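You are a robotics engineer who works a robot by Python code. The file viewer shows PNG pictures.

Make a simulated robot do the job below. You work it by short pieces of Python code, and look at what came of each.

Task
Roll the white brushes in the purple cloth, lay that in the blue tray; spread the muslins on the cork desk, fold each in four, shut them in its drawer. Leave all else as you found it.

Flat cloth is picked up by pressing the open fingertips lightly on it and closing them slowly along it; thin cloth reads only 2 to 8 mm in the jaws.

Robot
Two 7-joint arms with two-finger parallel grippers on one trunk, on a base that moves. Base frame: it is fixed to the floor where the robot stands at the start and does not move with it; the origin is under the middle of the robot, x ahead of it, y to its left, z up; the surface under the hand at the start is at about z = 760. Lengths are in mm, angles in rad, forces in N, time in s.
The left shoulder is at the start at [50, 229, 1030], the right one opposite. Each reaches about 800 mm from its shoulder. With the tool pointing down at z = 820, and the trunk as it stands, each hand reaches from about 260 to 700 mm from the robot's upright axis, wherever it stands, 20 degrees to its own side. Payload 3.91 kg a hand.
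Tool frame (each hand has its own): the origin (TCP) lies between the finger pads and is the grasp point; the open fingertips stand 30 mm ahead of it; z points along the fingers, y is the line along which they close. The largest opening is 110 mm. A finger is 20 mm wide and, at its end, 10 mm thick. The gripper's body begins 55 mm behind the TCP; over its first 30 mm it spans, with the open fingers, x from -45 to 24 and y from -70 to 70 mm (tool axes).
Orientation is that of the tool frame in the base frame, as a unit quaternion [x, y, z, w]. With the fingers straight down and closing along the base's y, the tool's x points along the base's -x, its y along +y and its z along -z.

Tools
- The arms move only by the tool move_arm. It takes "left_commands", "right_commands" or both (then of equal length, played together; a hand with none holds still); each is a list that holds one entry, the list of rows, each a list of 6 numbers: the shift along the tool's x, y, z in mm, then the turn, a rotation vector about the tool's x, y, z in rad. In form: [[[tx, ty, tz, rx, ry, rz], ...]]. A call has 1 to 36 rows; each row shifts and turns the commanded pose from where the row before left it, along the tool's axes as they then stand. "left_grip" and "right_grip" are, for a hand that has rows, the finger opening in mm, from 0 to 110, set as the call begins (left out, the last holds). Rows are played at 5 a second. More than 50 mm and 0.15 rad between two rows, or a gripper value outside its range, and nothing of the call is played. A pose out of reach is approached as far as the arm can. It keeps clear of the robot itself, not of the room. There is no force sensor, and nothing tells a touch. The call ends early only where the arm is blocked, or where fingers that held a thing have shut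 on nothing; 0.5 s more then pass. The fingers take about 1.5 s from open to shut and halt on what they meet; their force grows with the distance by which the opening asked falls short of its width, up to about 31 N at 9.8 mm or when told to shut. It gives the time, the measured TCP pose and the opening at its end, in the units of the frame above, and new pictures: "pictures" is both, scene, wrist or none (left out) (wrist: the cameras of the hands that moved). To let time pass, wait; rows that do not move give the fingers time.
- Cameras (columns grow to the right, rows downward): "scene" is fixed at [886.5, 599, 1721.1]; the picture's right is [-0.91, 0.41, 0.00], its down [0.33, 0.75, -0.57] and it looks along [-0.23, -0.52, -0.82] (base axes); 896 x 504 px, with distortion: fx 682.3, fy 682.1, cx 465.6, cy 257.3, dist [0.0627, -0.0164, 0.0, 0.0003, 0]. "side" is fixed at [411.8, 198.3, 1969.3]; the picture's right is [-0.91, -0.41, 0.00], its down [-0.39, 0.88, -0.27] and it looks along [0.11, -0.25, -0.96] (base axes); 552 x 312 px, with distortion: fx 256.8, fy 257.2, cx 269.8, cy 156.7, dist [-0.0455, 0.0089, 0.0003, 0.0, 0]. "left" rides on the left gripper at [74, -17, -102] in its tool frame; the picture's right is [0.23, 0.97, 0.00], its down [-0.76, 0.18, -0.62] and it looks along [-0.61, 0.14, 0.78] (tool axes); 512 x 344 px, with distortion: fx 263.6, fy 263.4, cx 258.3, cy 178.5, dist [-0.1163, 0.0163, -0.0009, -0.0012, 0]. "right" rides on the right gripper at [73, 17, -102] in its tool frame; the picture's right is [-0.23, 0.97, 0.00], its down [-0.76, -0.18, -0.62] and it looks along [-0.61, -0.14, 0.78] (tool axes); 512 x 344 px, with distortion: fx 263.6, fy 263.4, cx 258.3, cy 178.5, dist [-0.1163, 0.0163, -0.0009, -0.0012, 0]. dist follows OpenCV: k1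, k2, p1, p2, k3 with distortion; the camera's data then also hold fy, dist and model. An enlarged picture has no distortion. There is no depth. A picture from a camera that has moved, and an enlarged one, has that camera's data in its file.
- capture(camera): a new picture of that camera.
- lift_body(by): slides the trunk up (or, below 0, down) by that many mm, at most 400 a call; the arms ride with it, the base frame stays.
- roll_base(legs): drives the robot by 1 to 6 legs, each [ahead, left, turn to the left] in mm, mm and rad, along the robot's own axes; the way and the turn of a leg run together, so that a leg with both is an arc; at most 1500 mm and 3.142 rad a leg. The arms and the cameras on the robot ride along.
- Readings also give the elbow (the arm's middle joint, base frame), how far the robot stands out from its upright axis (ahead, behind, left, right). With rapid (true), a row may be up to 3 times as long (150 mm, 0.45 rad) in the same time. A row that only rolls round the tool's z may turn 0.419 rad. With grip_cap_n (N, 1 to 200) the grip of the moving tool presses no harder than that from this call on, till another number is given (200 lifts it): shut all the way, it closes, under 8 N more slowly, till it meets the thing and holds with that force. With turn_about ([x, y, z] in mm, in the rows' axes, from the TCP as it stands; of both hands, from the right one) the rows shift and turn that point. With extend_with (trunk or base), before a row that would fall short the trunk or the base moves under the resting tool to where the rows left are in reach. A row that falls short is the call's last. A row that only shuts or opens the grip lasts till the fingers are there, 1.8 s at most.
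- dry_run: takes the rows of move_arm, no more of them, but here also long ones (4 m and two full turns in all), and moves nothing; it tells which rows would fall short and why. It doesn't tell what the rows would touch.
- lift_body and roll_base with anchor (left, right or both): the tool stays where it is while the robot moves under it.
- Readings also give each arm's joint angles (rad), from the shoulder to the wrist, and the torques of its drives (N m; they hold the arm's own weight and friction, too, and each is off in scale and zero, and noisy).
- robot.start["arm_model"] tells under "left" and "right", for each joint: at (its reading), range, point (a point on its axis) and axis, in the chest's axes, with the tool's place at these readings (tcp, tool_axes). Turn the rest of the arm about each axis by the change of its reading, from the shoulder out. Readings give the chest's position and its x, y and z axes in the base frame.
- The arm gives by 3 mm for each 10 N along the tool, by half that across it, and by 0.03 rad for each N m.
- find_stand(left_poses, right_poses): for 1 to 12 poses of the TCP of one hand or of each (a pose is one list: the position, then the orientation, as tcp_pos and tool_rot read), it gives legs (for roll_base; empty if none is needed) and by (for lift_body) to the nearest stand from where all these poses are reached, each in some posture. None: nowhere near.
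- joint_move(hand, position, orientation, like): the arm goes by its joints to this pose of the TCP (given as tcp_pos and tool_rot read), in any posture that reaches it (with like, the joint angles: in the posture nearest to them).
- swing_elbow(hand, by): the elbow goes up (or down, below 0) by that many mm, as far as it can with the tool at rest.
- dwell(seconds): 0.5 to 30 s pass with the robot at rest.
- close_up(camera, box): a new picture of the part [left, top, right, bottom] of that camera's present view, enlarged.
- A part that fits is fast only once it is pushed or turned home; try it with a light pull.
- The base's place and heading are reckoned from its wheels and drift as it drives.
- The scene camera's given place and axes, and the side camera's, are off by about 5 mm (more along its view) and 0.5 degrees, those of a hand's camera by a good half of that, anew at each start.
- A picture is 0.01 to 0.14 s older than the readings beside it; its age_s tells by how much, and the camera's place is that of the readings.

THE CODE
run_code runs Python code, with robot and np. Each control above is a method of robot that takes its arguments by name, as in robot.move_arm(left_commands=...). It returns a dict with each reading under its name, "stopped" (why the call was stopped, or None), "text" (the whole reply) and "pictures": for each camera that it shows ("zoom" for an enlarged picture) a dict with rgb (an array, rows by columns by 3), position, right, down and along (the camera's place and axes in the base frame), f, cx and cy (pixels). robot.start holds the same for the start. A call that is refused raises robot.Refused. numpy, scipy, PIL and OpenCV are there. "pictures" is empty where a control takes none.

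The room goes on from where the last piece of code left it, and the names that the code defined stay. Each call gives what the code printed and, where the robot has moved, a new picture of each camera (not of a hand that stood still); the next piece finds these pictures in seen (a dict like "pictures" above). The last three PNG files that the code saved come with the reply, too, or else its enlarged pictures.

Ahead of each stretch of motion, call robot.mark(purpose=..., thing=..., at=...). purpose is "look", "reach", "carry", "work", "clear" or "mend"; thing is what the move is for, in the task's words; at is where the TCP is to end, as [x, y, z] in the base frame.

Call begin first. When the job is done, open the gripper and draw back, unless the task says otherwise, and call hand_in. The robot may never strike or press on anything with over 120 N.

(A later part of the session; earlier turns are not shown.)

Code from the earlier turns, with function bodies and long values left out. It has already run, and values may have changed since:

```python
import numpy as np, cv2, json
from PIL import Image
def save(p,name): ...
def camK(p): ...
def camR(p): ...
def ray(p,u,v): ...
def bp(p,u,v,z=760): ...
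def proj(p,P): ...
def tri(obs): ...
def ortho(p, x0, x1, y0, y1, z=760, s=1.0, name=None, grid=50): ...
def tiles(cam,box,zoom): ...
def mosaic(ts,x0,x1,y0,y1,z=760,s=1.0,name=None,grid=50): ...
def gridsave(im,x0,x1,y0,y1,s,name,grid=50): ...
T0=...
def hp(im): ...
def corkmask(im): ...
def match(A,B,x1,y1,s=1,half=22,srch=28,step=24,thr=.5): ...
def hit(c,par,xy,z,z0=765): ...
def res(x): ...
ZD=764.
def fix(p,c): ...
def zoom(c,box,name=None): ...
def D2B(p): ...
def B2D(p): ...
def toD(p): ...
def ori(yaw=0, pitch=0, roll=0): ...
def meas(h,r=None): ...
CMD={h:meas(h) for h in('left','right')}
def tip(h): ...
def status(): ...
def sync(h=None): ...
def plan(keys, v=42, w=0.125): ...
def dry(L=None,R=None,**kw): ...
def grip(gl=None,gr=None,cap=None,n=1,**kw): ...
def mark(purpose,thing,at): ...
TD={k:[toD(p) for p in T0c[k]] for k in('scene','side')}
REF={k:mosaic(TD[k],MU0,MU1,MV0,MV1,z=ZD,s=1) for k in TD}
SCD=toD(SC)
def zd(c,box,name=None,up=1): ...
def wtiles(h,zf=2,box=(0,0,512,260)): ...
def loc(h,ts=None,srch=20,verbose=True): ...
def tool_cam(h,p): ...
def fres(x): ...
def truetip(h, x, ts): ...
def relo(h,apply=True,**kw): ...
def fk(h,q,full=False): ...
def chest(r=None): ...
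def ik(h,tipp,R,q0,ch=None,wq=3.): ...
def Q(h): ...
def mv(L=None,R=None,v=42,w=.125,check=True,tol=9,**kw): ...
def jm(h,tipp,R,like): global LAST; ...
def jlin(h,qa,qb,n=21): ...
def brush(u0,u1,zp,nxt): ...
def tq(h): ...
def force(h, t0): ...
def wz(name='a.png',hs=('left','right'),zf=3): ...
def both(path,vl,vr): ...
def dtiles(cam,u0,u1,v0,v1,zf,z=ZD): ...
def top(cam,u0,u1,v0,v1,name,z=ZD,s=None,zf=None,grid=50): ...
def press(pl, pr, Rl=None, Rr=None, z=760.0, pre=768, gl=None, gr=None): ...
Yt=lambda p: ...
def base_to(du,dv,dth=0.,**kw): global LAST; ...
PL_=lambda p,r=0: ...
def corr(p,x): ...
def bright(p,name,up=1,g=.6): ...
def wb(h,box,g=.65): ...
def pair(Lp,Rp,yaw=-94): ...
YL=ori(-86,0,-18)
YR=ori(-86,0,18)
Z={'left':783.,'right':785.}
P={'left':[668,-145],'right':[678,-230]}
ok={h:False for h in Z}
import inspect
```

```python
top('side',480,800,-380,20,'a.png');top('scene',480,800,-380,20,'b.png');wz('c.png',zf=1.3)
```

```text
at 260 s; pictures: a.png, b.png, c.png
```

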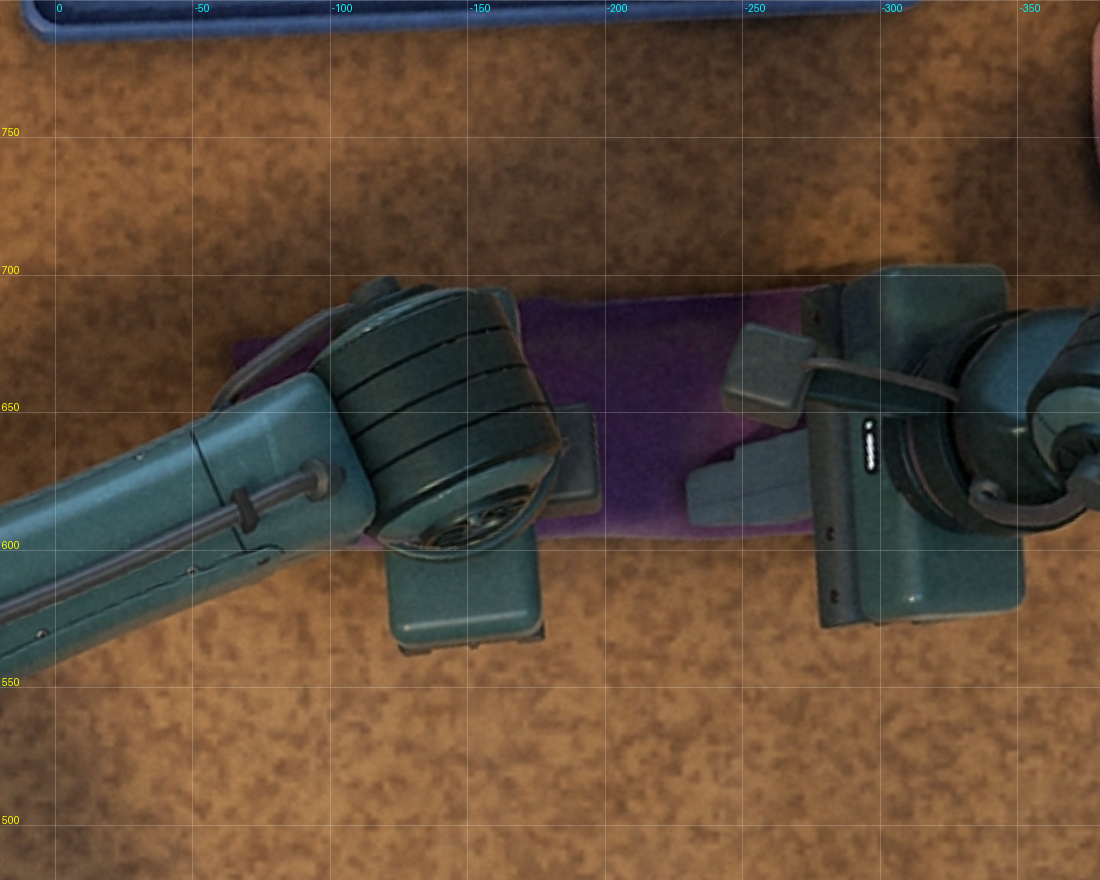

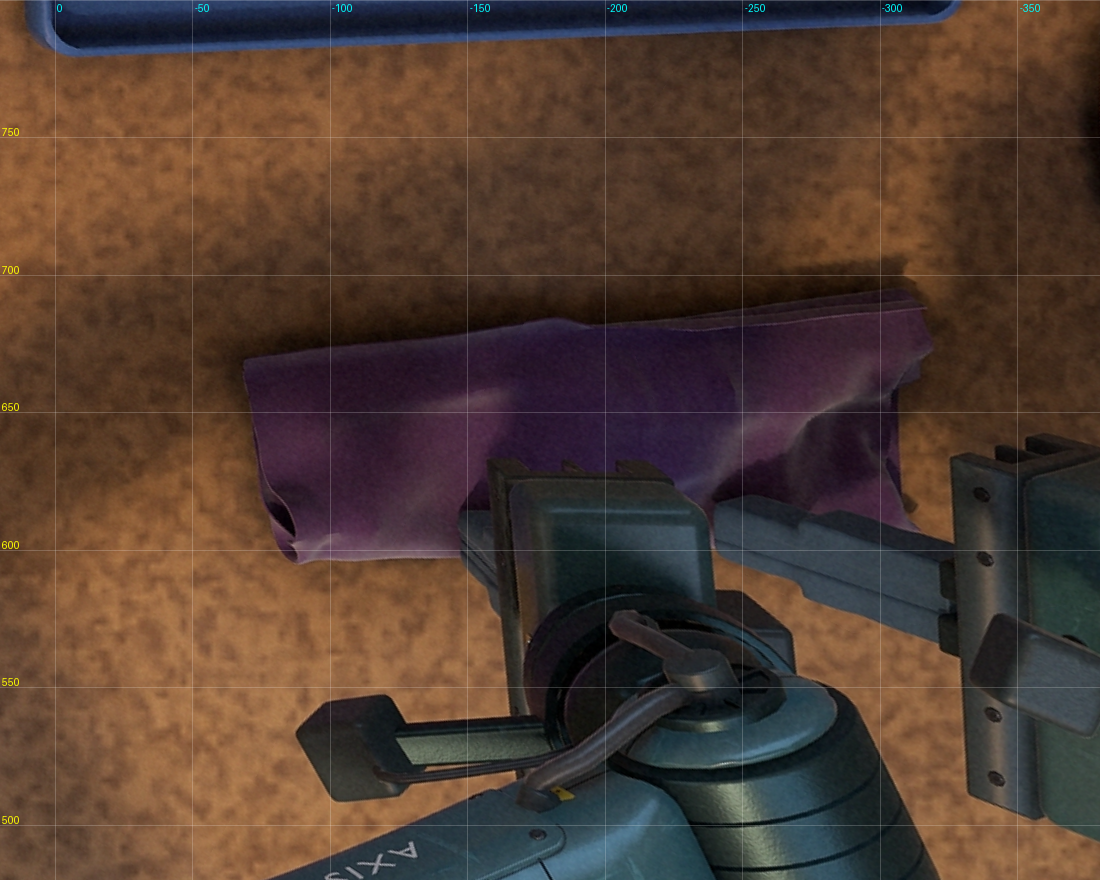

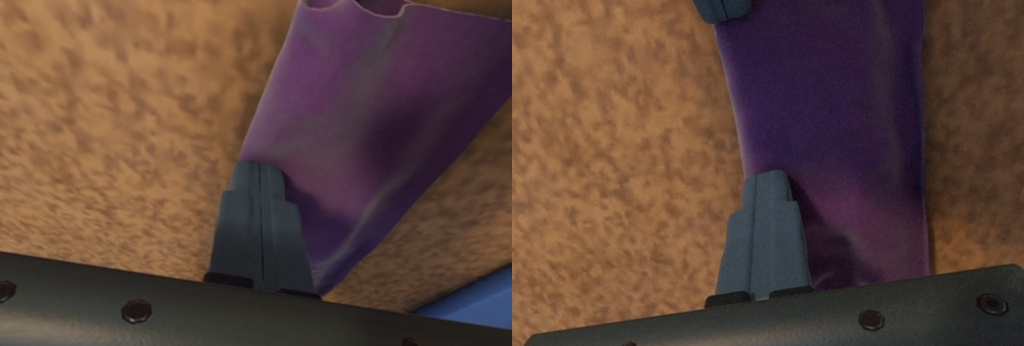

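```python
mark('work','purple cloth',[640,-148,776])
mv(L=[([610,-150,790],),([632,-148,791],),([640,-147,779],None,2)],R=[([620,-234,792],),([640,-232,793],),([647,-231,782],None,2)],cap=12)
top('scene',540,740,-340,-30,'b.png');wz('c.png',zf=1.3)
```

```text
left 4 rows tip [ 640.15 -146.77  779.4 ] err [0.22 0.3  0.37] w 0.0
right 4 rows tip [ 647.33 -231.13  781.83] err [ 0.39 -0.08 -0.16] w 0.0
at 262 s; pictures: scene, right, left, side, b.png, c.png
```

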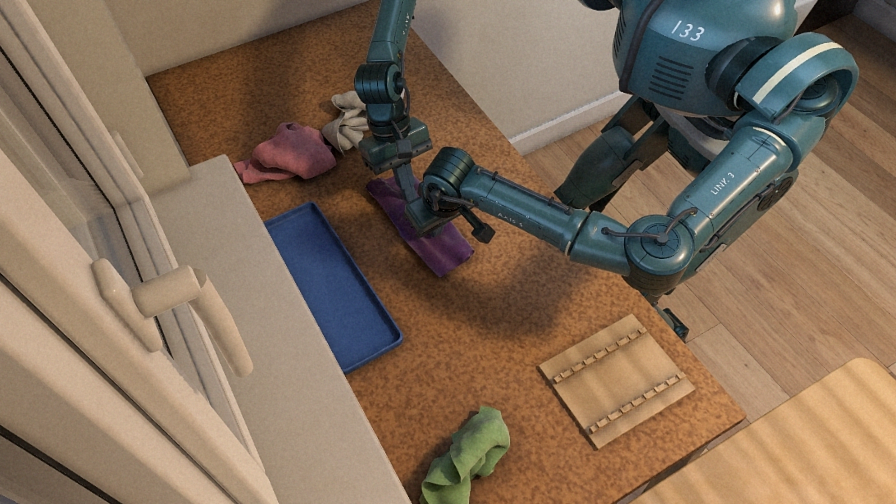

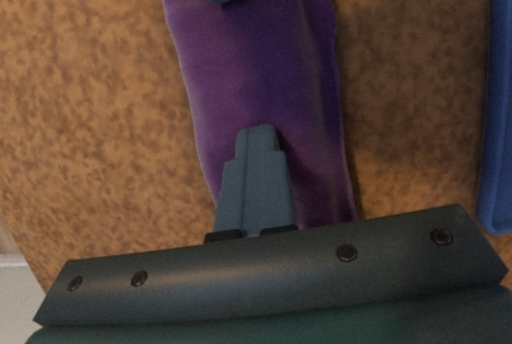

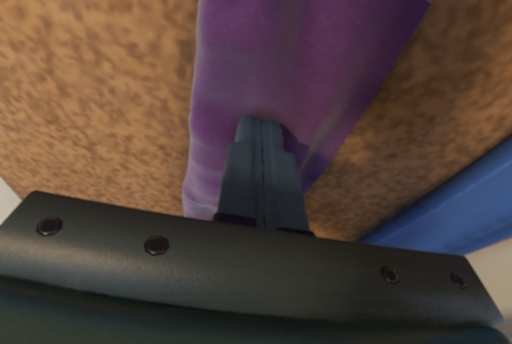

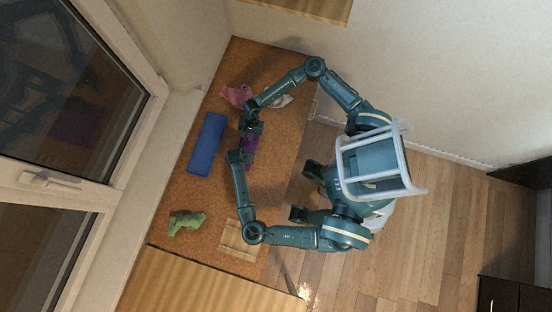

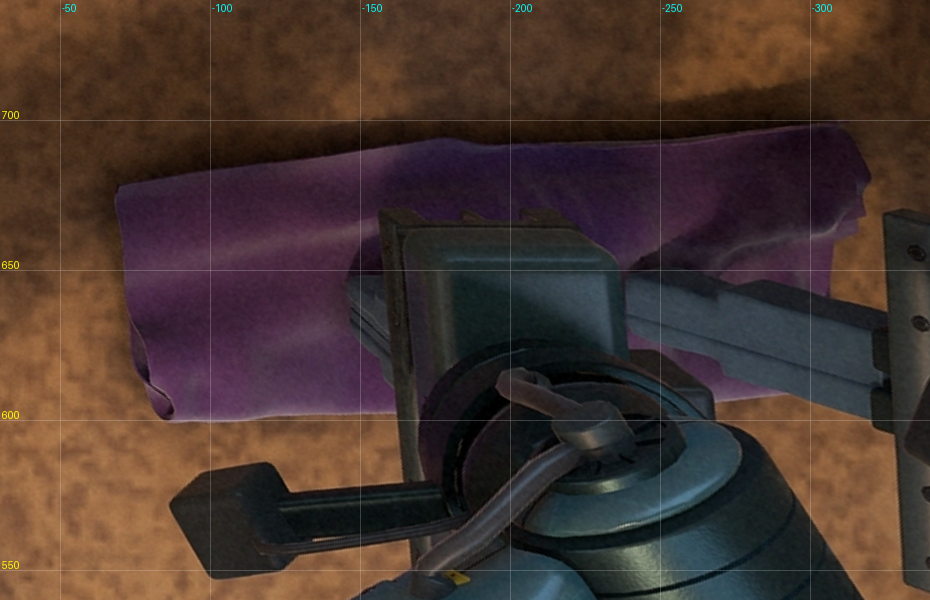

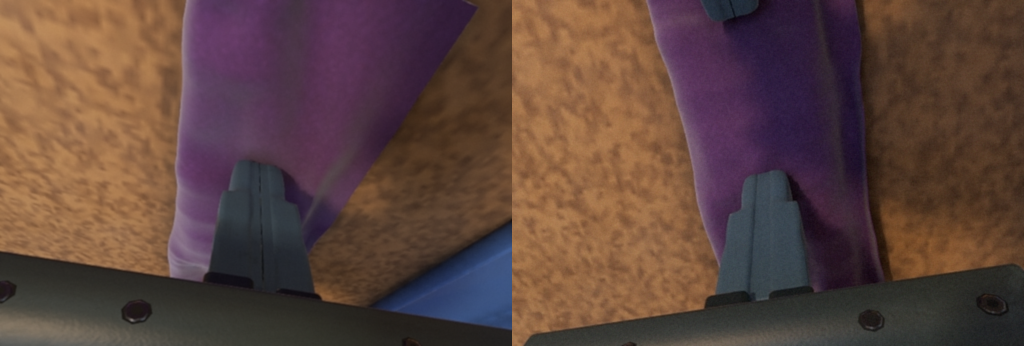

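```python
mv(L=[([641,-147,774.5],None,2)],R=[([648,-231,777.5],None,2)])
print(status())
```

```text
left 2 rows tip [ 640.95 -147.56  775.7 ] err [-0.06 -0.49  1.17] w 0.0
right 2 rows tip [ 648.49 -231.1   777.81] err [ 0.5  -0.    0.34] w 0.0
left tip [ 640.95 -147.56  775.7 ] meas-cmd [-0.06 -0.49  1.17] rot err mrad [-2.51  0.07  1.68] w 0.0 elb [482. 169. 975.]
   q [1.38, 0.31, -1.44, 1.38, 1.53, -1.33, -0.44] tq [14.15, -0.5, 5.96, 1.18, 0.1, 0.1, 0.01]
right tip [ 648.49 -231.1   777.81] meas-cmd [ 0.5  -0.    0.34] rot err mrad [-3.27  0.29  0.18] w 0.0 elb [ 448. -506. 1062.]
   q [1.71, 0.53, -1.93, 1.45, -1.18, 1.08, -0.87] tq [17.08, 1.04, 9.32, -0.28, 0.22, -0.25, -0.26]
t 262.4 stopped None chest [ 129.99 -129.35 1030.1 ]
None
at 262 s; pictures: scene, right, left, side
```

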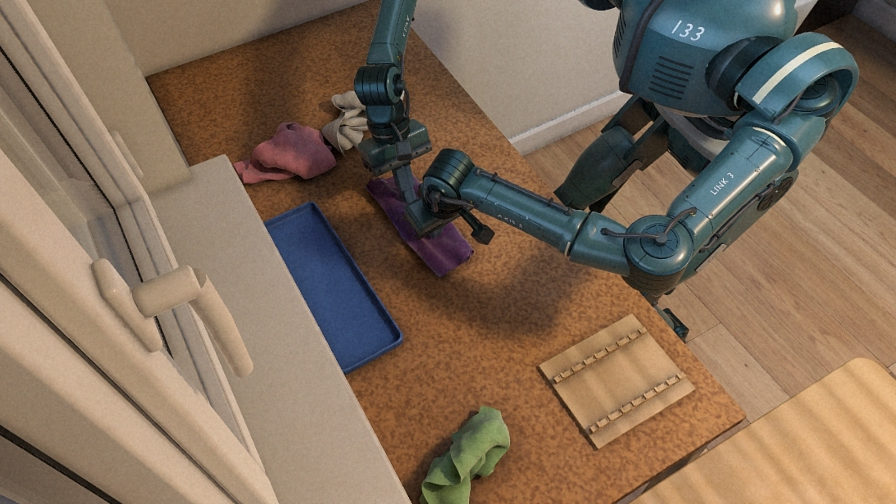

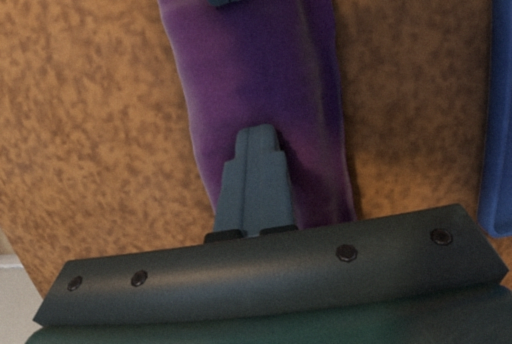

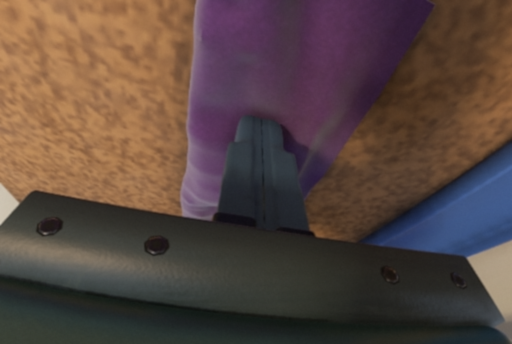

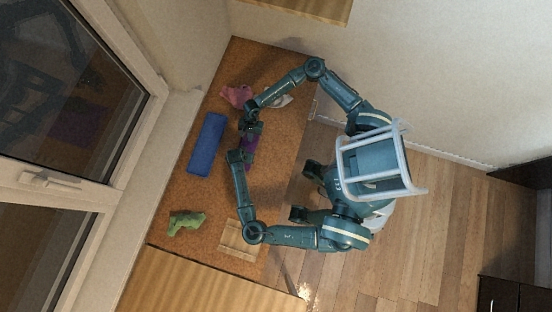

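```python
mark('work','purple cloth',[573,-150,775])
mv(L=[([639,-147,774.0],None,1),([573,-150,774.0],None,7)],R=[([646,-231,776.3],None,1),([580,-234,776.5],None,7)])
top('scene',520,740,-340,-30,'b.png');wz('c.png',zf=1.3)
```

```text
left 8 rows tip [ 574.04 -149.61  776.44] err [0.89 0.59 2.37] w 0.0
right 8 rows tip [ 580.67 -234.35  778.04] err [ 0.59 -0.34  1.54] w 0.0
at 264 s; pictures: scene, right, left, side, b.png, c.png
```

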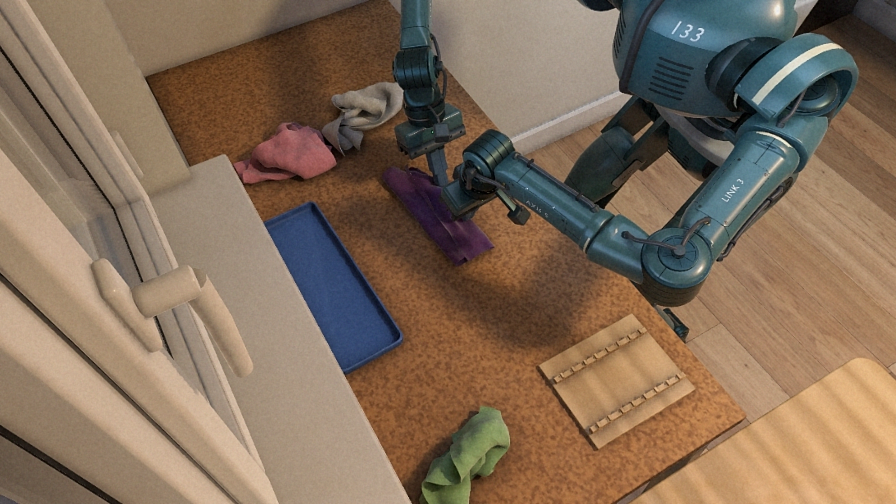

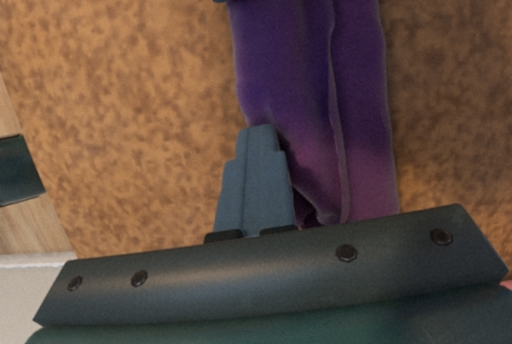

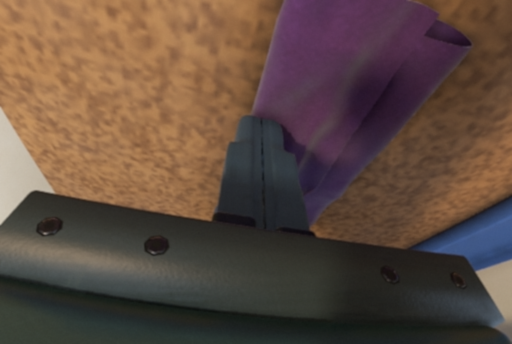

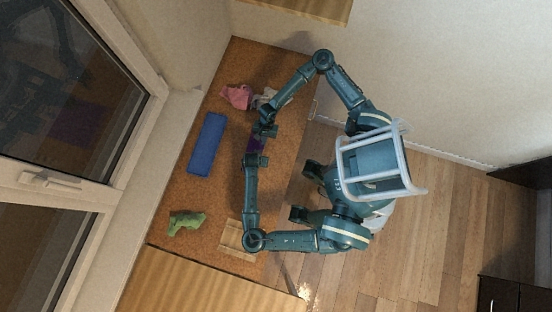

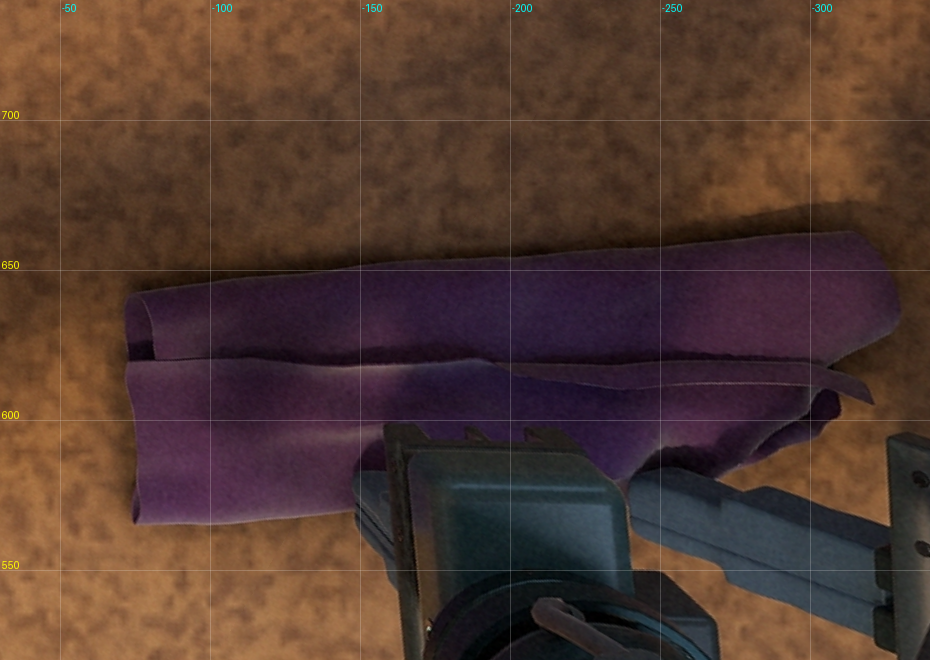

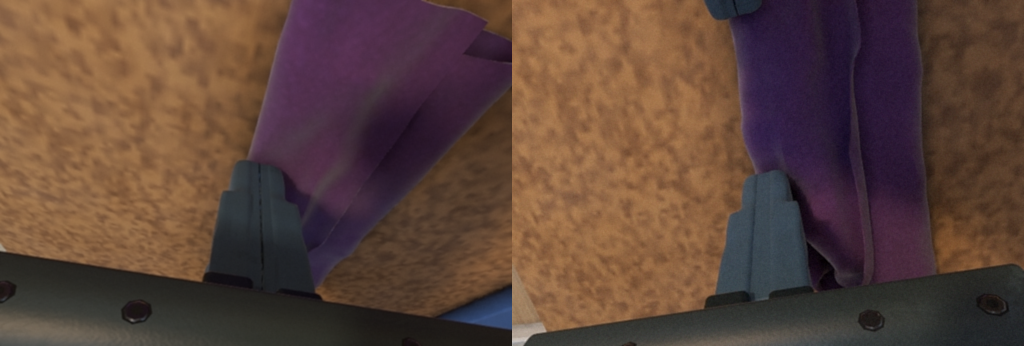

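```python
import os
print(os.getcwd(),[ (f,os.path.getsize(f)) for f in os.listdir('.')][:50])
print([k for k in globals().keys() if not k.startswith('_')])
c=proj(SCD,np.array([605,-70,768.]));print(c)
c=np.array(c).ravel()
p=zd('scene',[int(c[0]-40),int(c[1]-25),int(c[0]+40),int(c[1]+20)]);bright(p,'a.png',1,0.6)
c=np.array(proj(SCD,np.array([620,-295,775.]))).ravel()
p=zd('scene',[int(c[0]-40),int(c[1]-25),int(c[0]+40),int(c[1]+20)]);bright(p,'b.png',1,0.6)
```

```text
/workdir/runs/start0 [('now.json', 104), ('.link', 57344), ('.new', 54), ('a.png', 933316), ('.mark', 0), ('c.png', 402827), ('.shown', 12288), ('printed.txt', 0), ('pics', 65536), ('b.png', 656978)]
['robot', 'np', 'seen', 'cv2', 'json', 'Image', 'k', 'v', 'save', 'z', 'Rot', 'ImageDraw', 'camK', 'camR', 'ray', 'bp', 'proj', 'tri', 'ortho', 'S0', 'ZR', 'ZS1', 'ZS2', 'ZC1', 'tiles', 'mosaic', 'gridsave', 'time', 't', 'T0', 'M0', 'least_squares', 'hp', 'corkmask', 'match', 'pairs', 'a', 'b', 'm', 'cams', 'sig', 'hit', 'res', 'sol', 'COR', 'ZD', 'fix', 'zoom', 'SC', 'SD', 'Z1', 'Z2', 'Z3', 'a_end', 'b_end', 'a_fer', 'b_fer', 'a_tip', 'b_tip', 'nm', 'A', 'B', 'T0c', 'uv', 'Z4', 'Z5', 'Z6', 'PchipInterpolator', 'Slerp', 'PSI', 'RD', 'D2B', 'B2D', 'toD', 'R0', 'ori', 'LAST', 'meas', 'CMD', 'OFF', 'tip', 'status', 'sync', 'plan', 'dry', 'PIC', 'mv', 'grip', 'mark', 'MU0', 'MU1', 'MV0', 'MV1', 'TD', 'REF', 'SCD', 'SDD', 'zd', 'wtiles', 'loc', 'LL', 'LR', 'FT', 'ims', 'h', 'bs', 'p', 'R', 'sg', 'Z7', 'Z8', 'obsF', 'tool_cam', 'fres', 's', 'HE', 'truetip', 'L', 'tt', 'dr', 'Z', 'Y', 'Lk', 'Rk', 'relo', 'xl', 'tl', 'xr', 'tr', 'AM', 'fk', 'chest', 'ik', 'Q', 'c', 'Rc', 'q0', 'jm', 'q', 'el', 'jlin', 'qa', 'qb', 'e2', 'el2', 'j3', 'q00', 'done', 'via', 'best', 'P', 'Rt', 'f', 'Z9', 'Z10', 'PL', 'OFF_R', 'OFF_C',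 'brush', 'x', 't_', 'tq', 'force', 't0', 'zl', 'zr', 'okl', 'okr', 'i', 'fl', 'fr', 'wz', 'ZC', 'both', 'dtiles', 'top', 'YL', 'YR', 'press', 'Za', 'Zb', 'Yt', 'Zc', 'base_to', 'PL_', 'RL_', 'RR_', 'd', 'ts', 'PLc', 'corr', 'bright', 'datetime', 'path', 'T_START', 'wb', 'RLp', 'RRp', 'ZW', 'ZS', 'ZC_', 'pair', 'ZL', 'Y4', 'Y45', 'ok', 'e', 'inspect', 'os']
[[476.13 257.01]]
at 264 s; pictures: a.png, b.png
```

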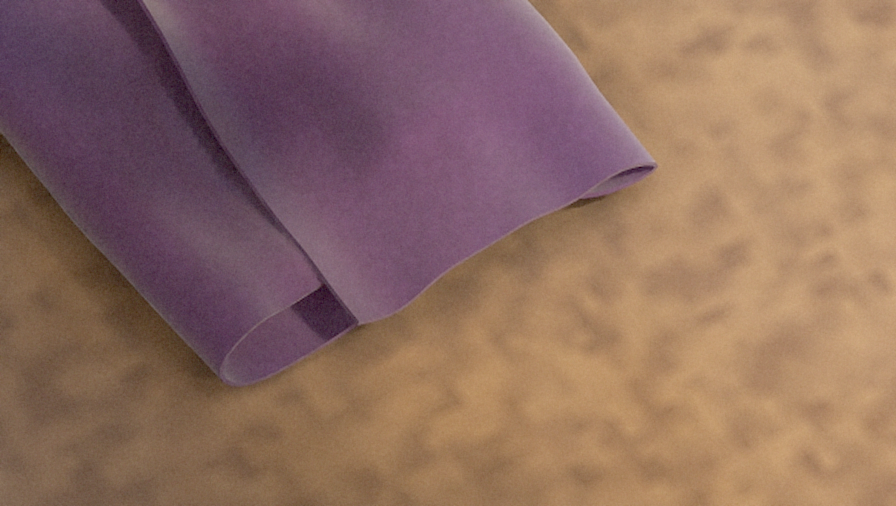

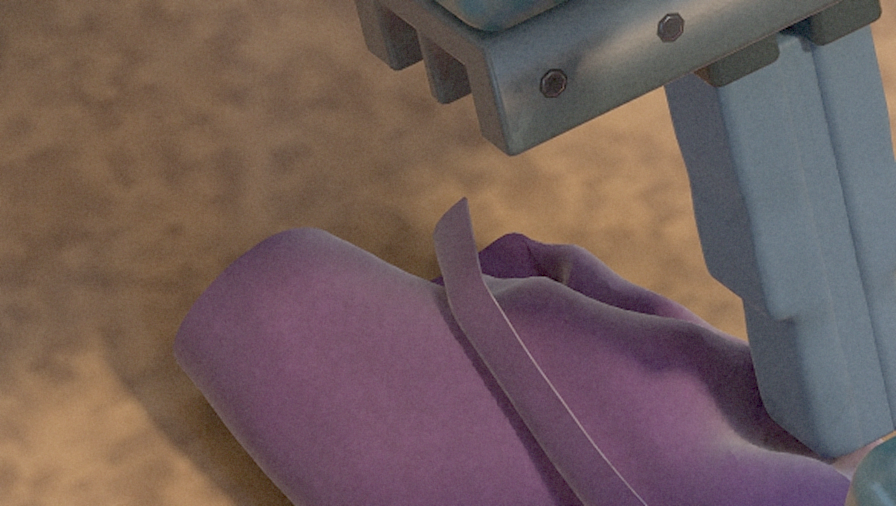

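```python
print(type(T0),len(T0),type(TD),type(REF))
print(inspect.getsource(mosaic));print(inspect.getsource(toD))
try:
    mosaic(TD,400,960,-820,380,z=ZD,s=1.0,name='a.png',grid=50)
except Exception as e: print(e)
```

```text
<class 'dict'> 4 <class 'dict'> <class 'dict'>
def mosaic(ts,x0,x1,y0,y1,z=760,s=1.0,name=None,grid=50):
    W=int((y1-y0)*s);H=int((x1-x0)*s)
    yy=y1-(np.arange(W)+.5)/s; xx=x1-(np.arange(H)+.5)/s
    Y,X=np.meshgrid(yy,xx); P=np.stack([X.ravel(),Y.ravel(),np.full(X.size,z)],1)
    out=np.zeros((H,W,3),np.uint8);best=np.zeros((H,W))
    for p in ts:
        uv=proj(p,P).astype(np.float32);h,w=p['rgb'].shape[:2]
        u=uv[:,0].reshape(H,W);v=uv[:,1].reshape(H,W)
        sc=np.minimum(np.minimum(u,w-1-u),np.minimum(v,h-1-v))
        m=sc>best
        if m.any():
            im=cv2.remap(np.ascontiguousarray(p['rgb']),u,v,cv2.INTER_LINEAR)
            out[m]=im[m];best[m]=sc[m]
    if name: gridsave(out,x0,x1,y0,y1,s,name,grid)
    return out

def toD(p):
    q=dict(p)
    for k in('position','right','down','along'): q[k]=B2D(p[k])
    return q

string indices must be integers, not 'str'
at 264 s; pictures: none, as the robot has not moved
```

```python
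print(TD.keys(),T0.keys(),REF.keys())
k=list(TD.keys())
mosaic(TD['side'],400,960,-820,380,z=ZD,s=1.0,name='a.png',grid=50);mosaic(TD['scene'],400,960,-820,380,z=ZD,s=1.0,name='b.png',grid=50);
```

```text
dict_keys(['scene', 'side']) dict_keys(['scene', 'side', 'right', 'left']) dict_keys(['scene', 'side', 'scene2'])
at 264 s; pictures: a.png, b.png
```

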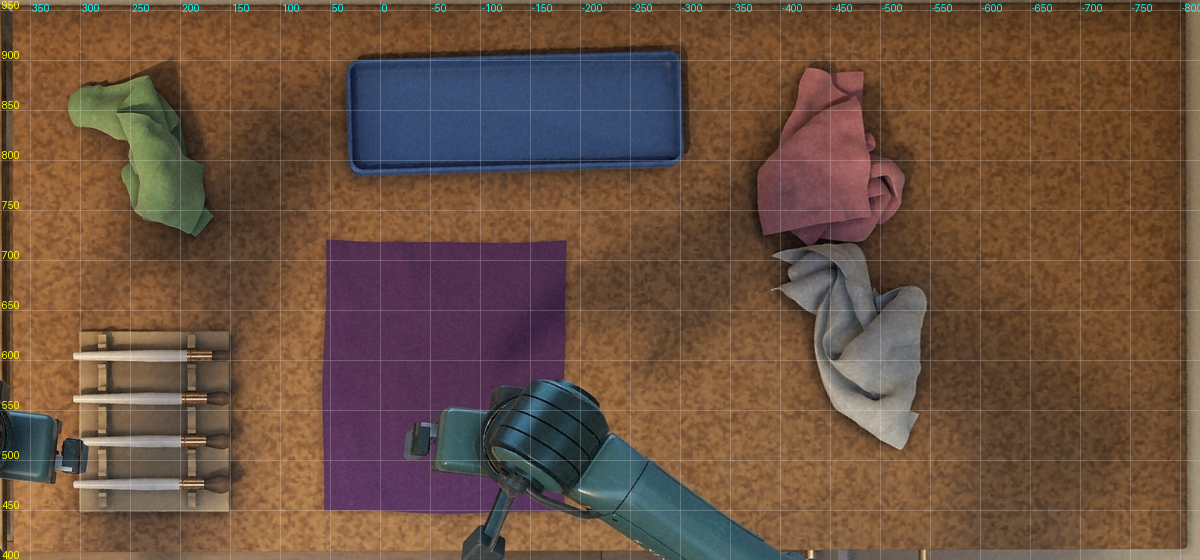

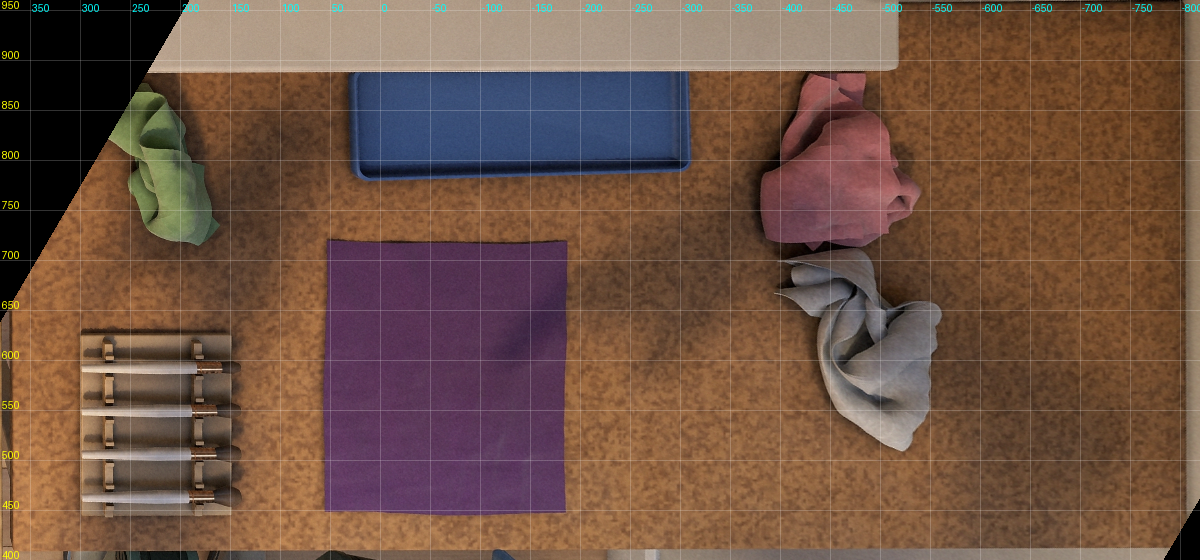

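```python
mark('reach','purple cloth roll',[605,-83,815])
mv(L=[([574,-146,795],ori(-86,0,-16)),([604,-82,815],ori(-86),4)],R=[([580,-238,797],ori(-86,0,16)),([620,-292,815],ori(-86),4)],gl=100,gr=100)
top('scene',520,740,-360,-30,'b.png');top('side',520,740,-360,-30,'a.png');wz('c.png',zf=1.3)
```

```text
left 5 rows tip [604.26 -81.84 814.91] err [ 0.3   0.29 -0.09] w 100.0
right 5 rows tip [ 620.7  -291.83  815.87] err [0.71 0.34 0.87] w 100.0
at 266 s; pictures: scene, right, left, side, b.png, a.png, c.png
```

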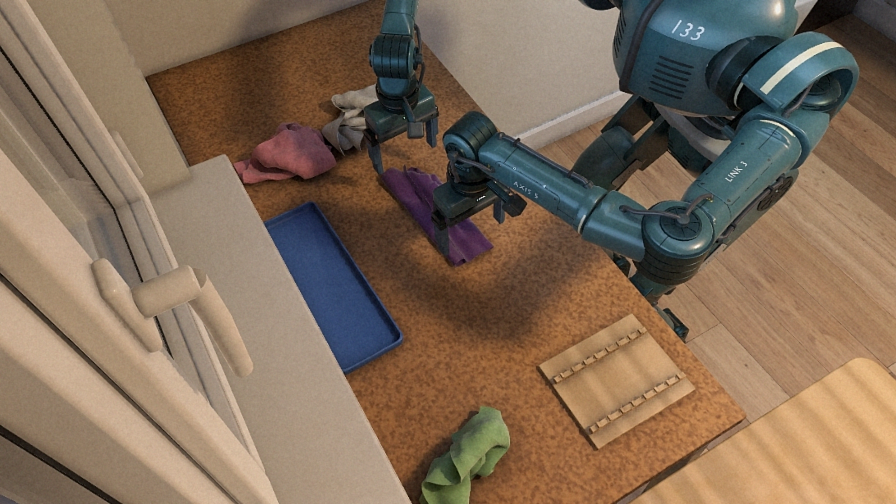

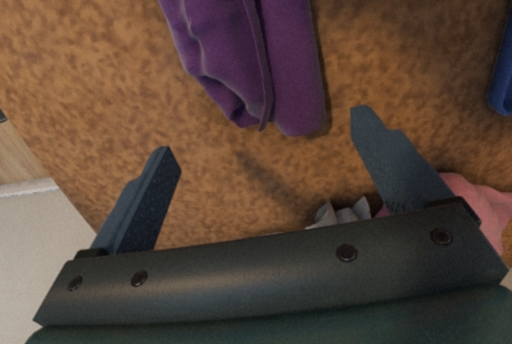

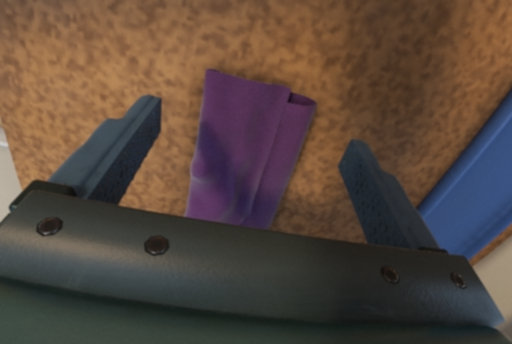

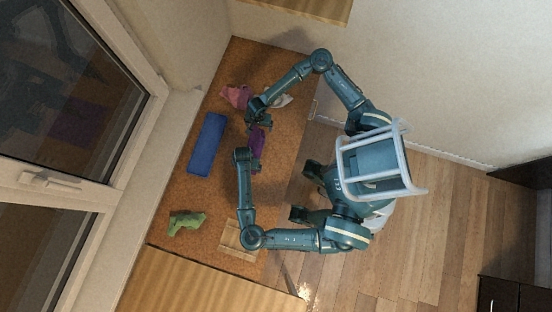

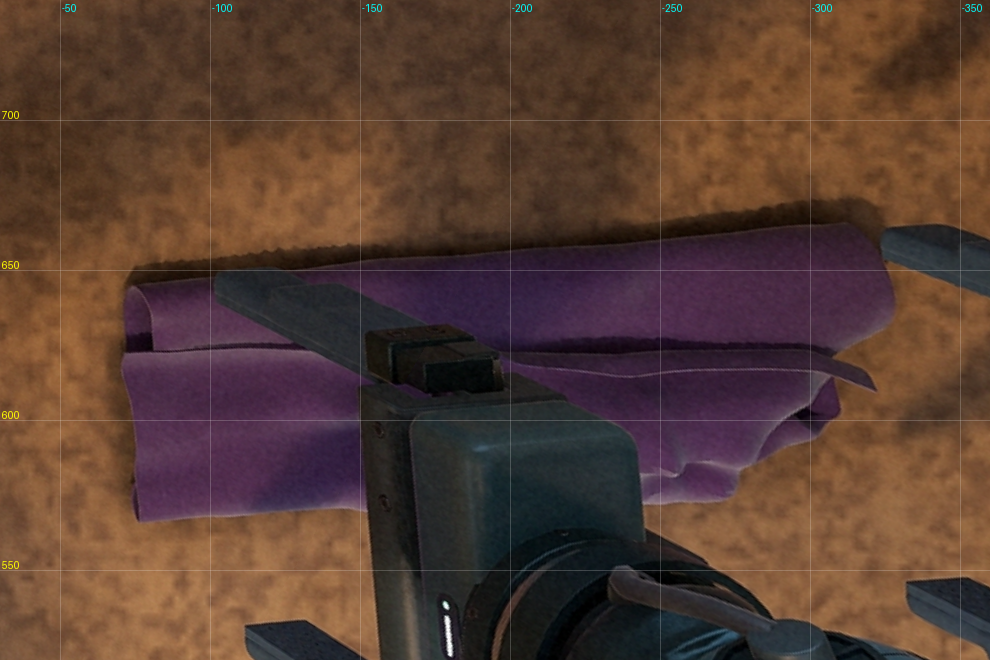

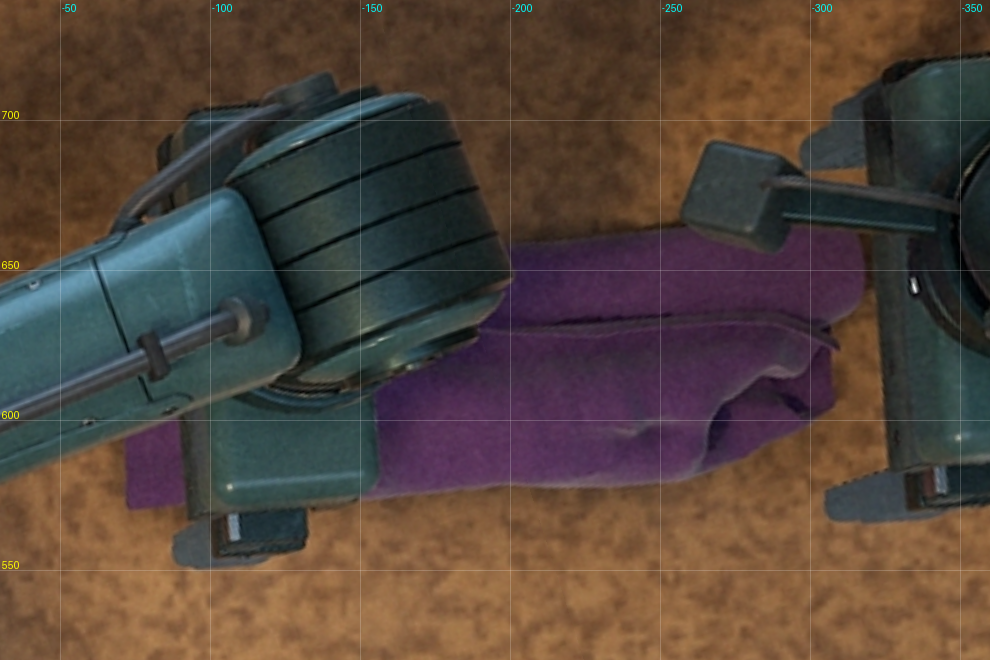

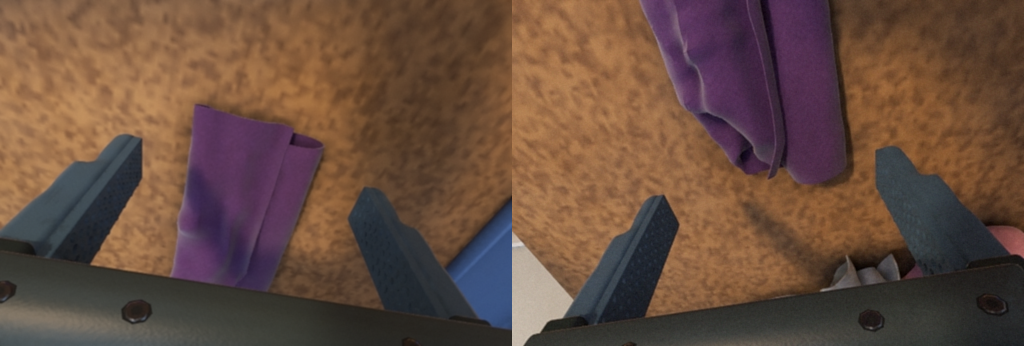

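```python
xl,tl=relo('left');xr,tr=relo('right')
A=mosaic([corr(p,xl) for p in tl],530,690,-180,-40,z=768,s=5,name='a.png',grid=20)
B=mosaic([corr(p,xr) for p in tr],540,700,-340,-200,z=770,s=5,name='b.png',grid=20)
```

```text
left n 101 cam shift [ 3.99 -1.93 -1.05] rot mrad [13.77  0.45 14.54] med 0.08 tip shift [ 4.96  0.24 -2.04]
left true tip [607.83 -82.82 815.15] off [2.22 5.13 2.25] was [-1.35  6.12  2.01] rot [14.17 -0.93 12.23]
right n 463 cam shift [-3.31  2.54 -0.11] rot mrad [-2.11  4.78  2.69] med 0.1 tip shift [-3.75  2.23  0.11]
right true tip [ 621.57 -292.06  816.2 ] off [-3.47  0.25  1.5 ] was [-4.34  0.48  1.17] rot [-2.62  4.9   2.83]
at 266 s; pictures: a.png, b.png
```

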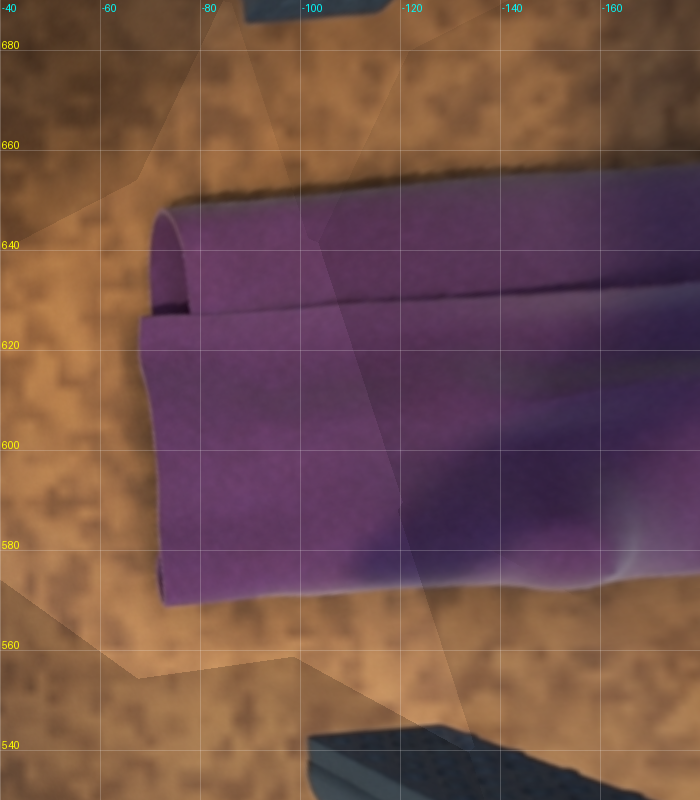

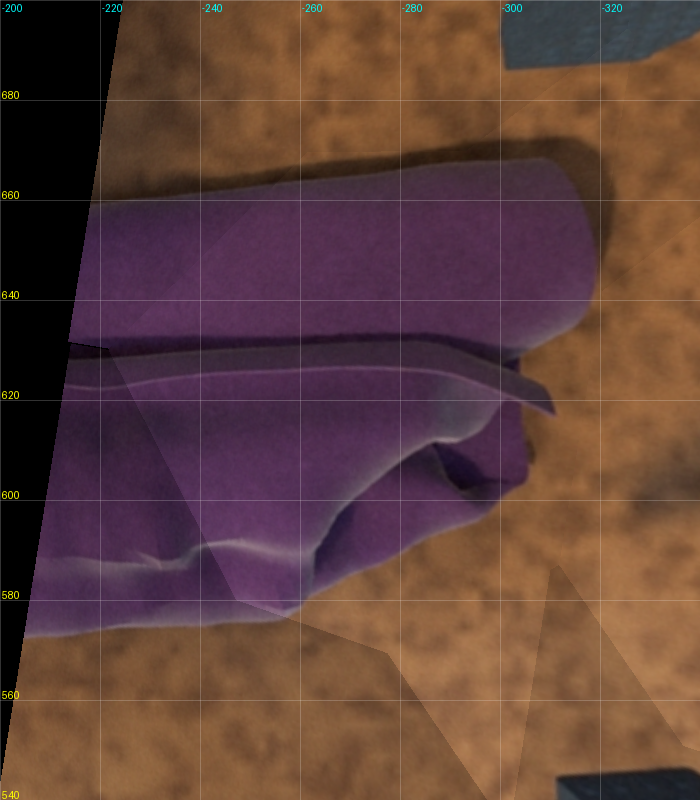

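```python
mark('reach','purple cloth roll',[607,-83,762])
mv(L=[([607,-83,772],ori(-88),2),([607,-83,762.3],None,2)],R=[([626,-292,772],ori(-88),2),([626,-292,762.3],None,2)])
wz('c.png',zf=1.3)
```

```text
left 4 rows tip [606.81 -83.53 762.15] err [-0.24 -0.57 -0.15] w 100.0
right 4 rows tip [ 626.03 -291.42  762.  ] err [ 0.07  0.7  -0.3 ] w 100.0
at 267 s; pictures: scene, right, left, side, c.png
```

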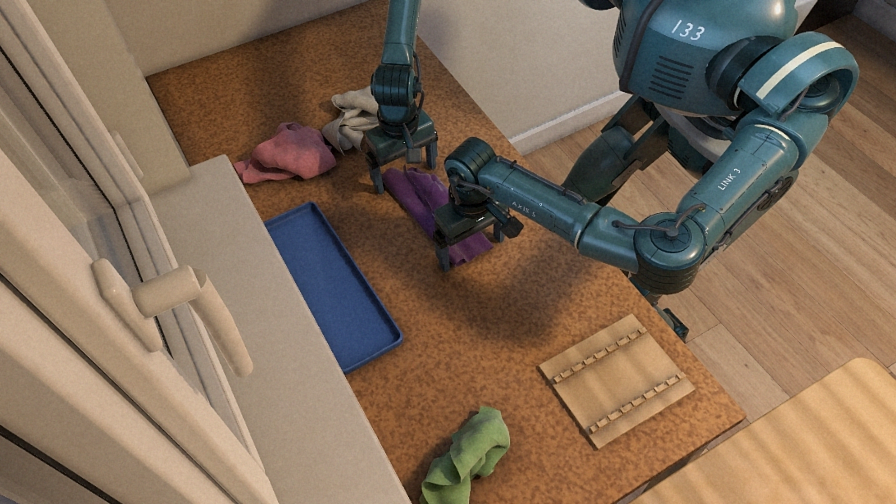

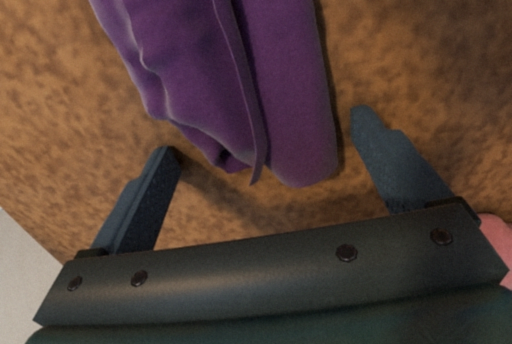

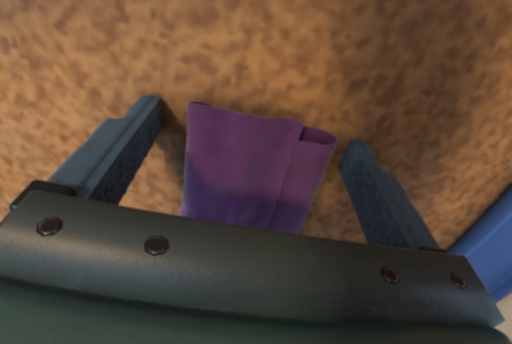

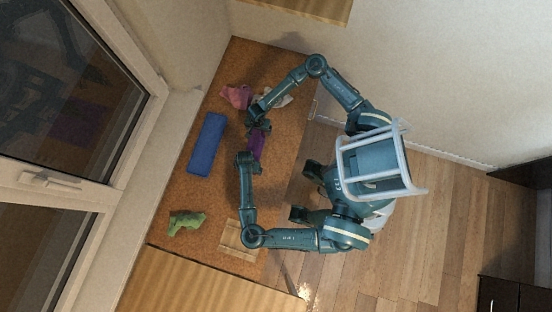

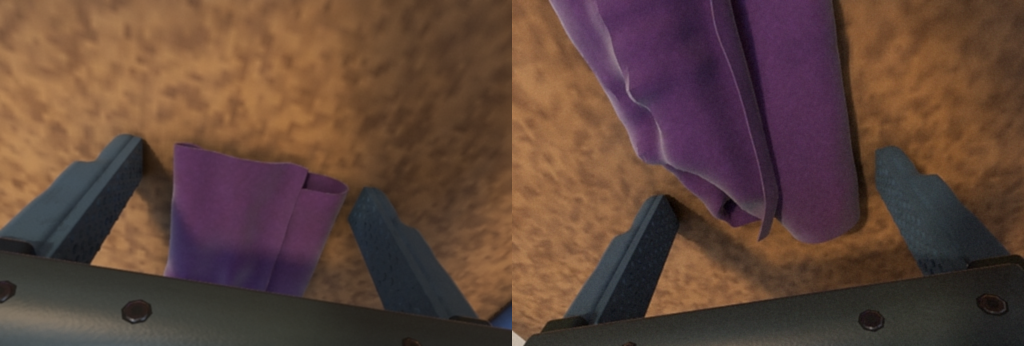

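```python
mark('reach','purple cloth roll',[600,-87,762])
mv(L=[([606,-85,761.5],None,1),([600,-87,761.8],None,8)],R=[([625,-290,761.3],None,1),([614,-288,761.6],None,8)],gl=0,gr=0,cap=14)
print(status())
top('scene',520,740,-360,-30,'b.png');wz('c.png',zf=1.3)
```

```text
left 9 rows tip [600.04 -87.18 761.85] err [-0.09 -0.22  0.05] w 56.8
right 9 rows tip [ 614.6 -288.2  761.5] err [ 0.56 -0.07 -0.1 ] w 60.1
left tip [600.04 -87.18 761.85] meas-cmd [-0.09 -0.22  0.05] rot err mrad [ 1.25 -4.3   4.54] w 56.8 elb [481. 184. 994.]
   q [1.45, 0.36, -1.57, 1.58, 1.46, -1.53, -0.29] tq [14.2, -0.3, 6.42, 0.76, 0.04, -0.08, 0.02]
right tip [ 614.6 -288.2  761.5] meas-cmd [ 0.56 -0.07 -0.1 ] rot err mrad [-4.3  -1.25 -1.1 ] w 60.1 elb [ 444. -505. 1093.]
   q [1.84, 0.53, -2.11, 1.62, -1.35, 1.18, -0.64] tq [16.63, 0.65, 8.85, -0.6, 0.05, 0.14, -0.22]
t 269.5 stopped None chest [ 130.29 -129.38 1029.9 ]
None
at 272 s; pictures: scene, right, left, side, b.png, c.png
```

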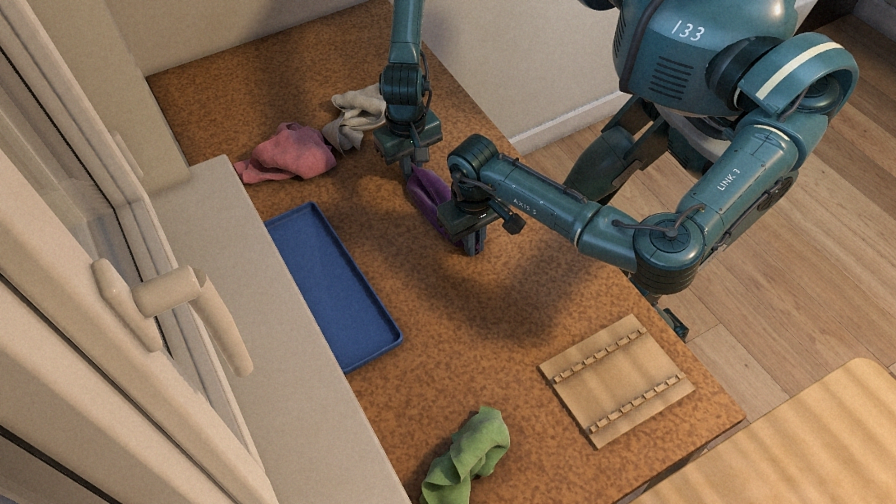

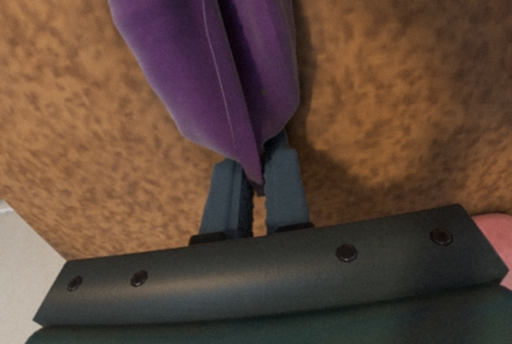

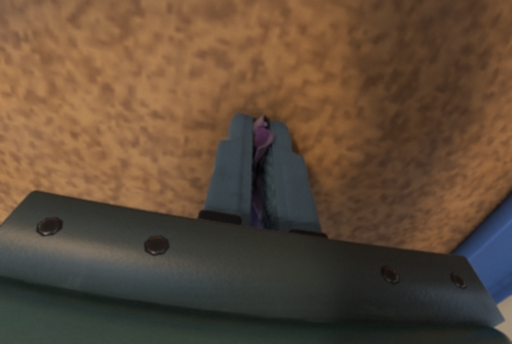

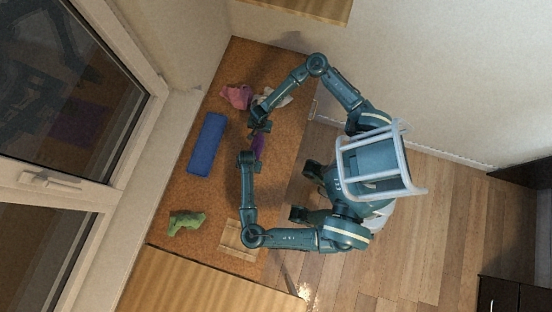

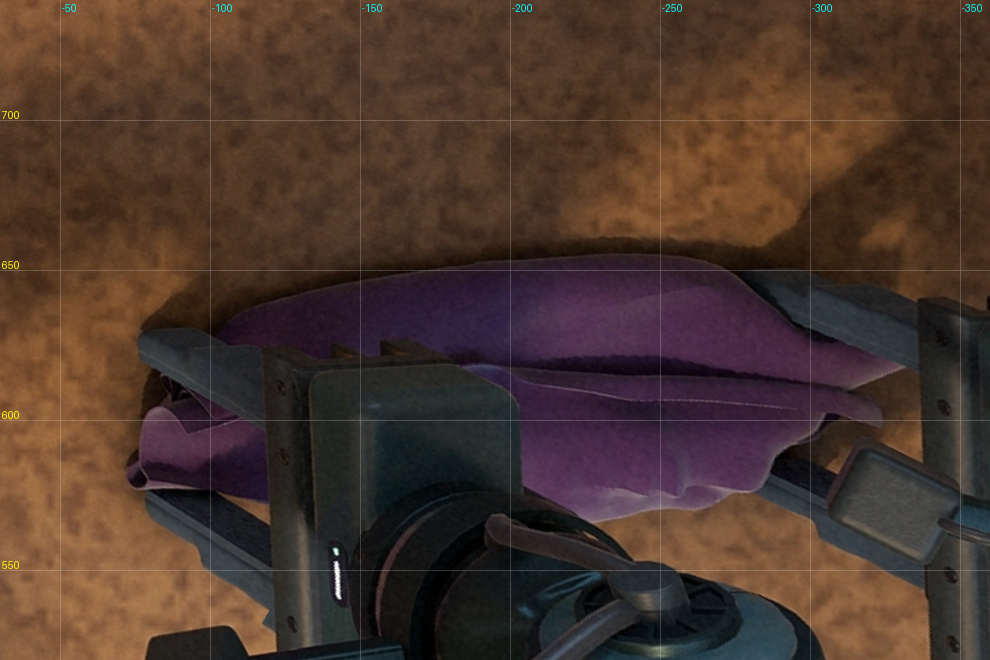

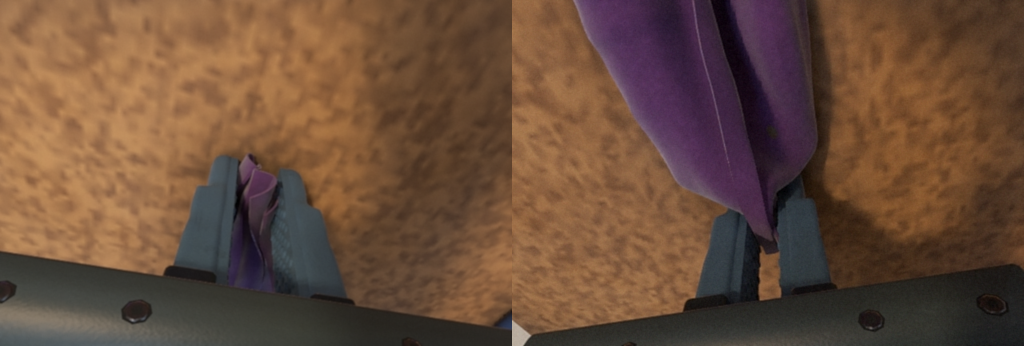

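```python
Image.fromarray(wb('right',[170,40,350,200])).resize((900,800),Image.LANCZOS).save('a.png')
top('scene',540,680,-340,-50,'b.png');top('side',540,680,-340,-50,'c.png')
```

```text
at 272 s; pictures: a.png, b.png, c.png
```

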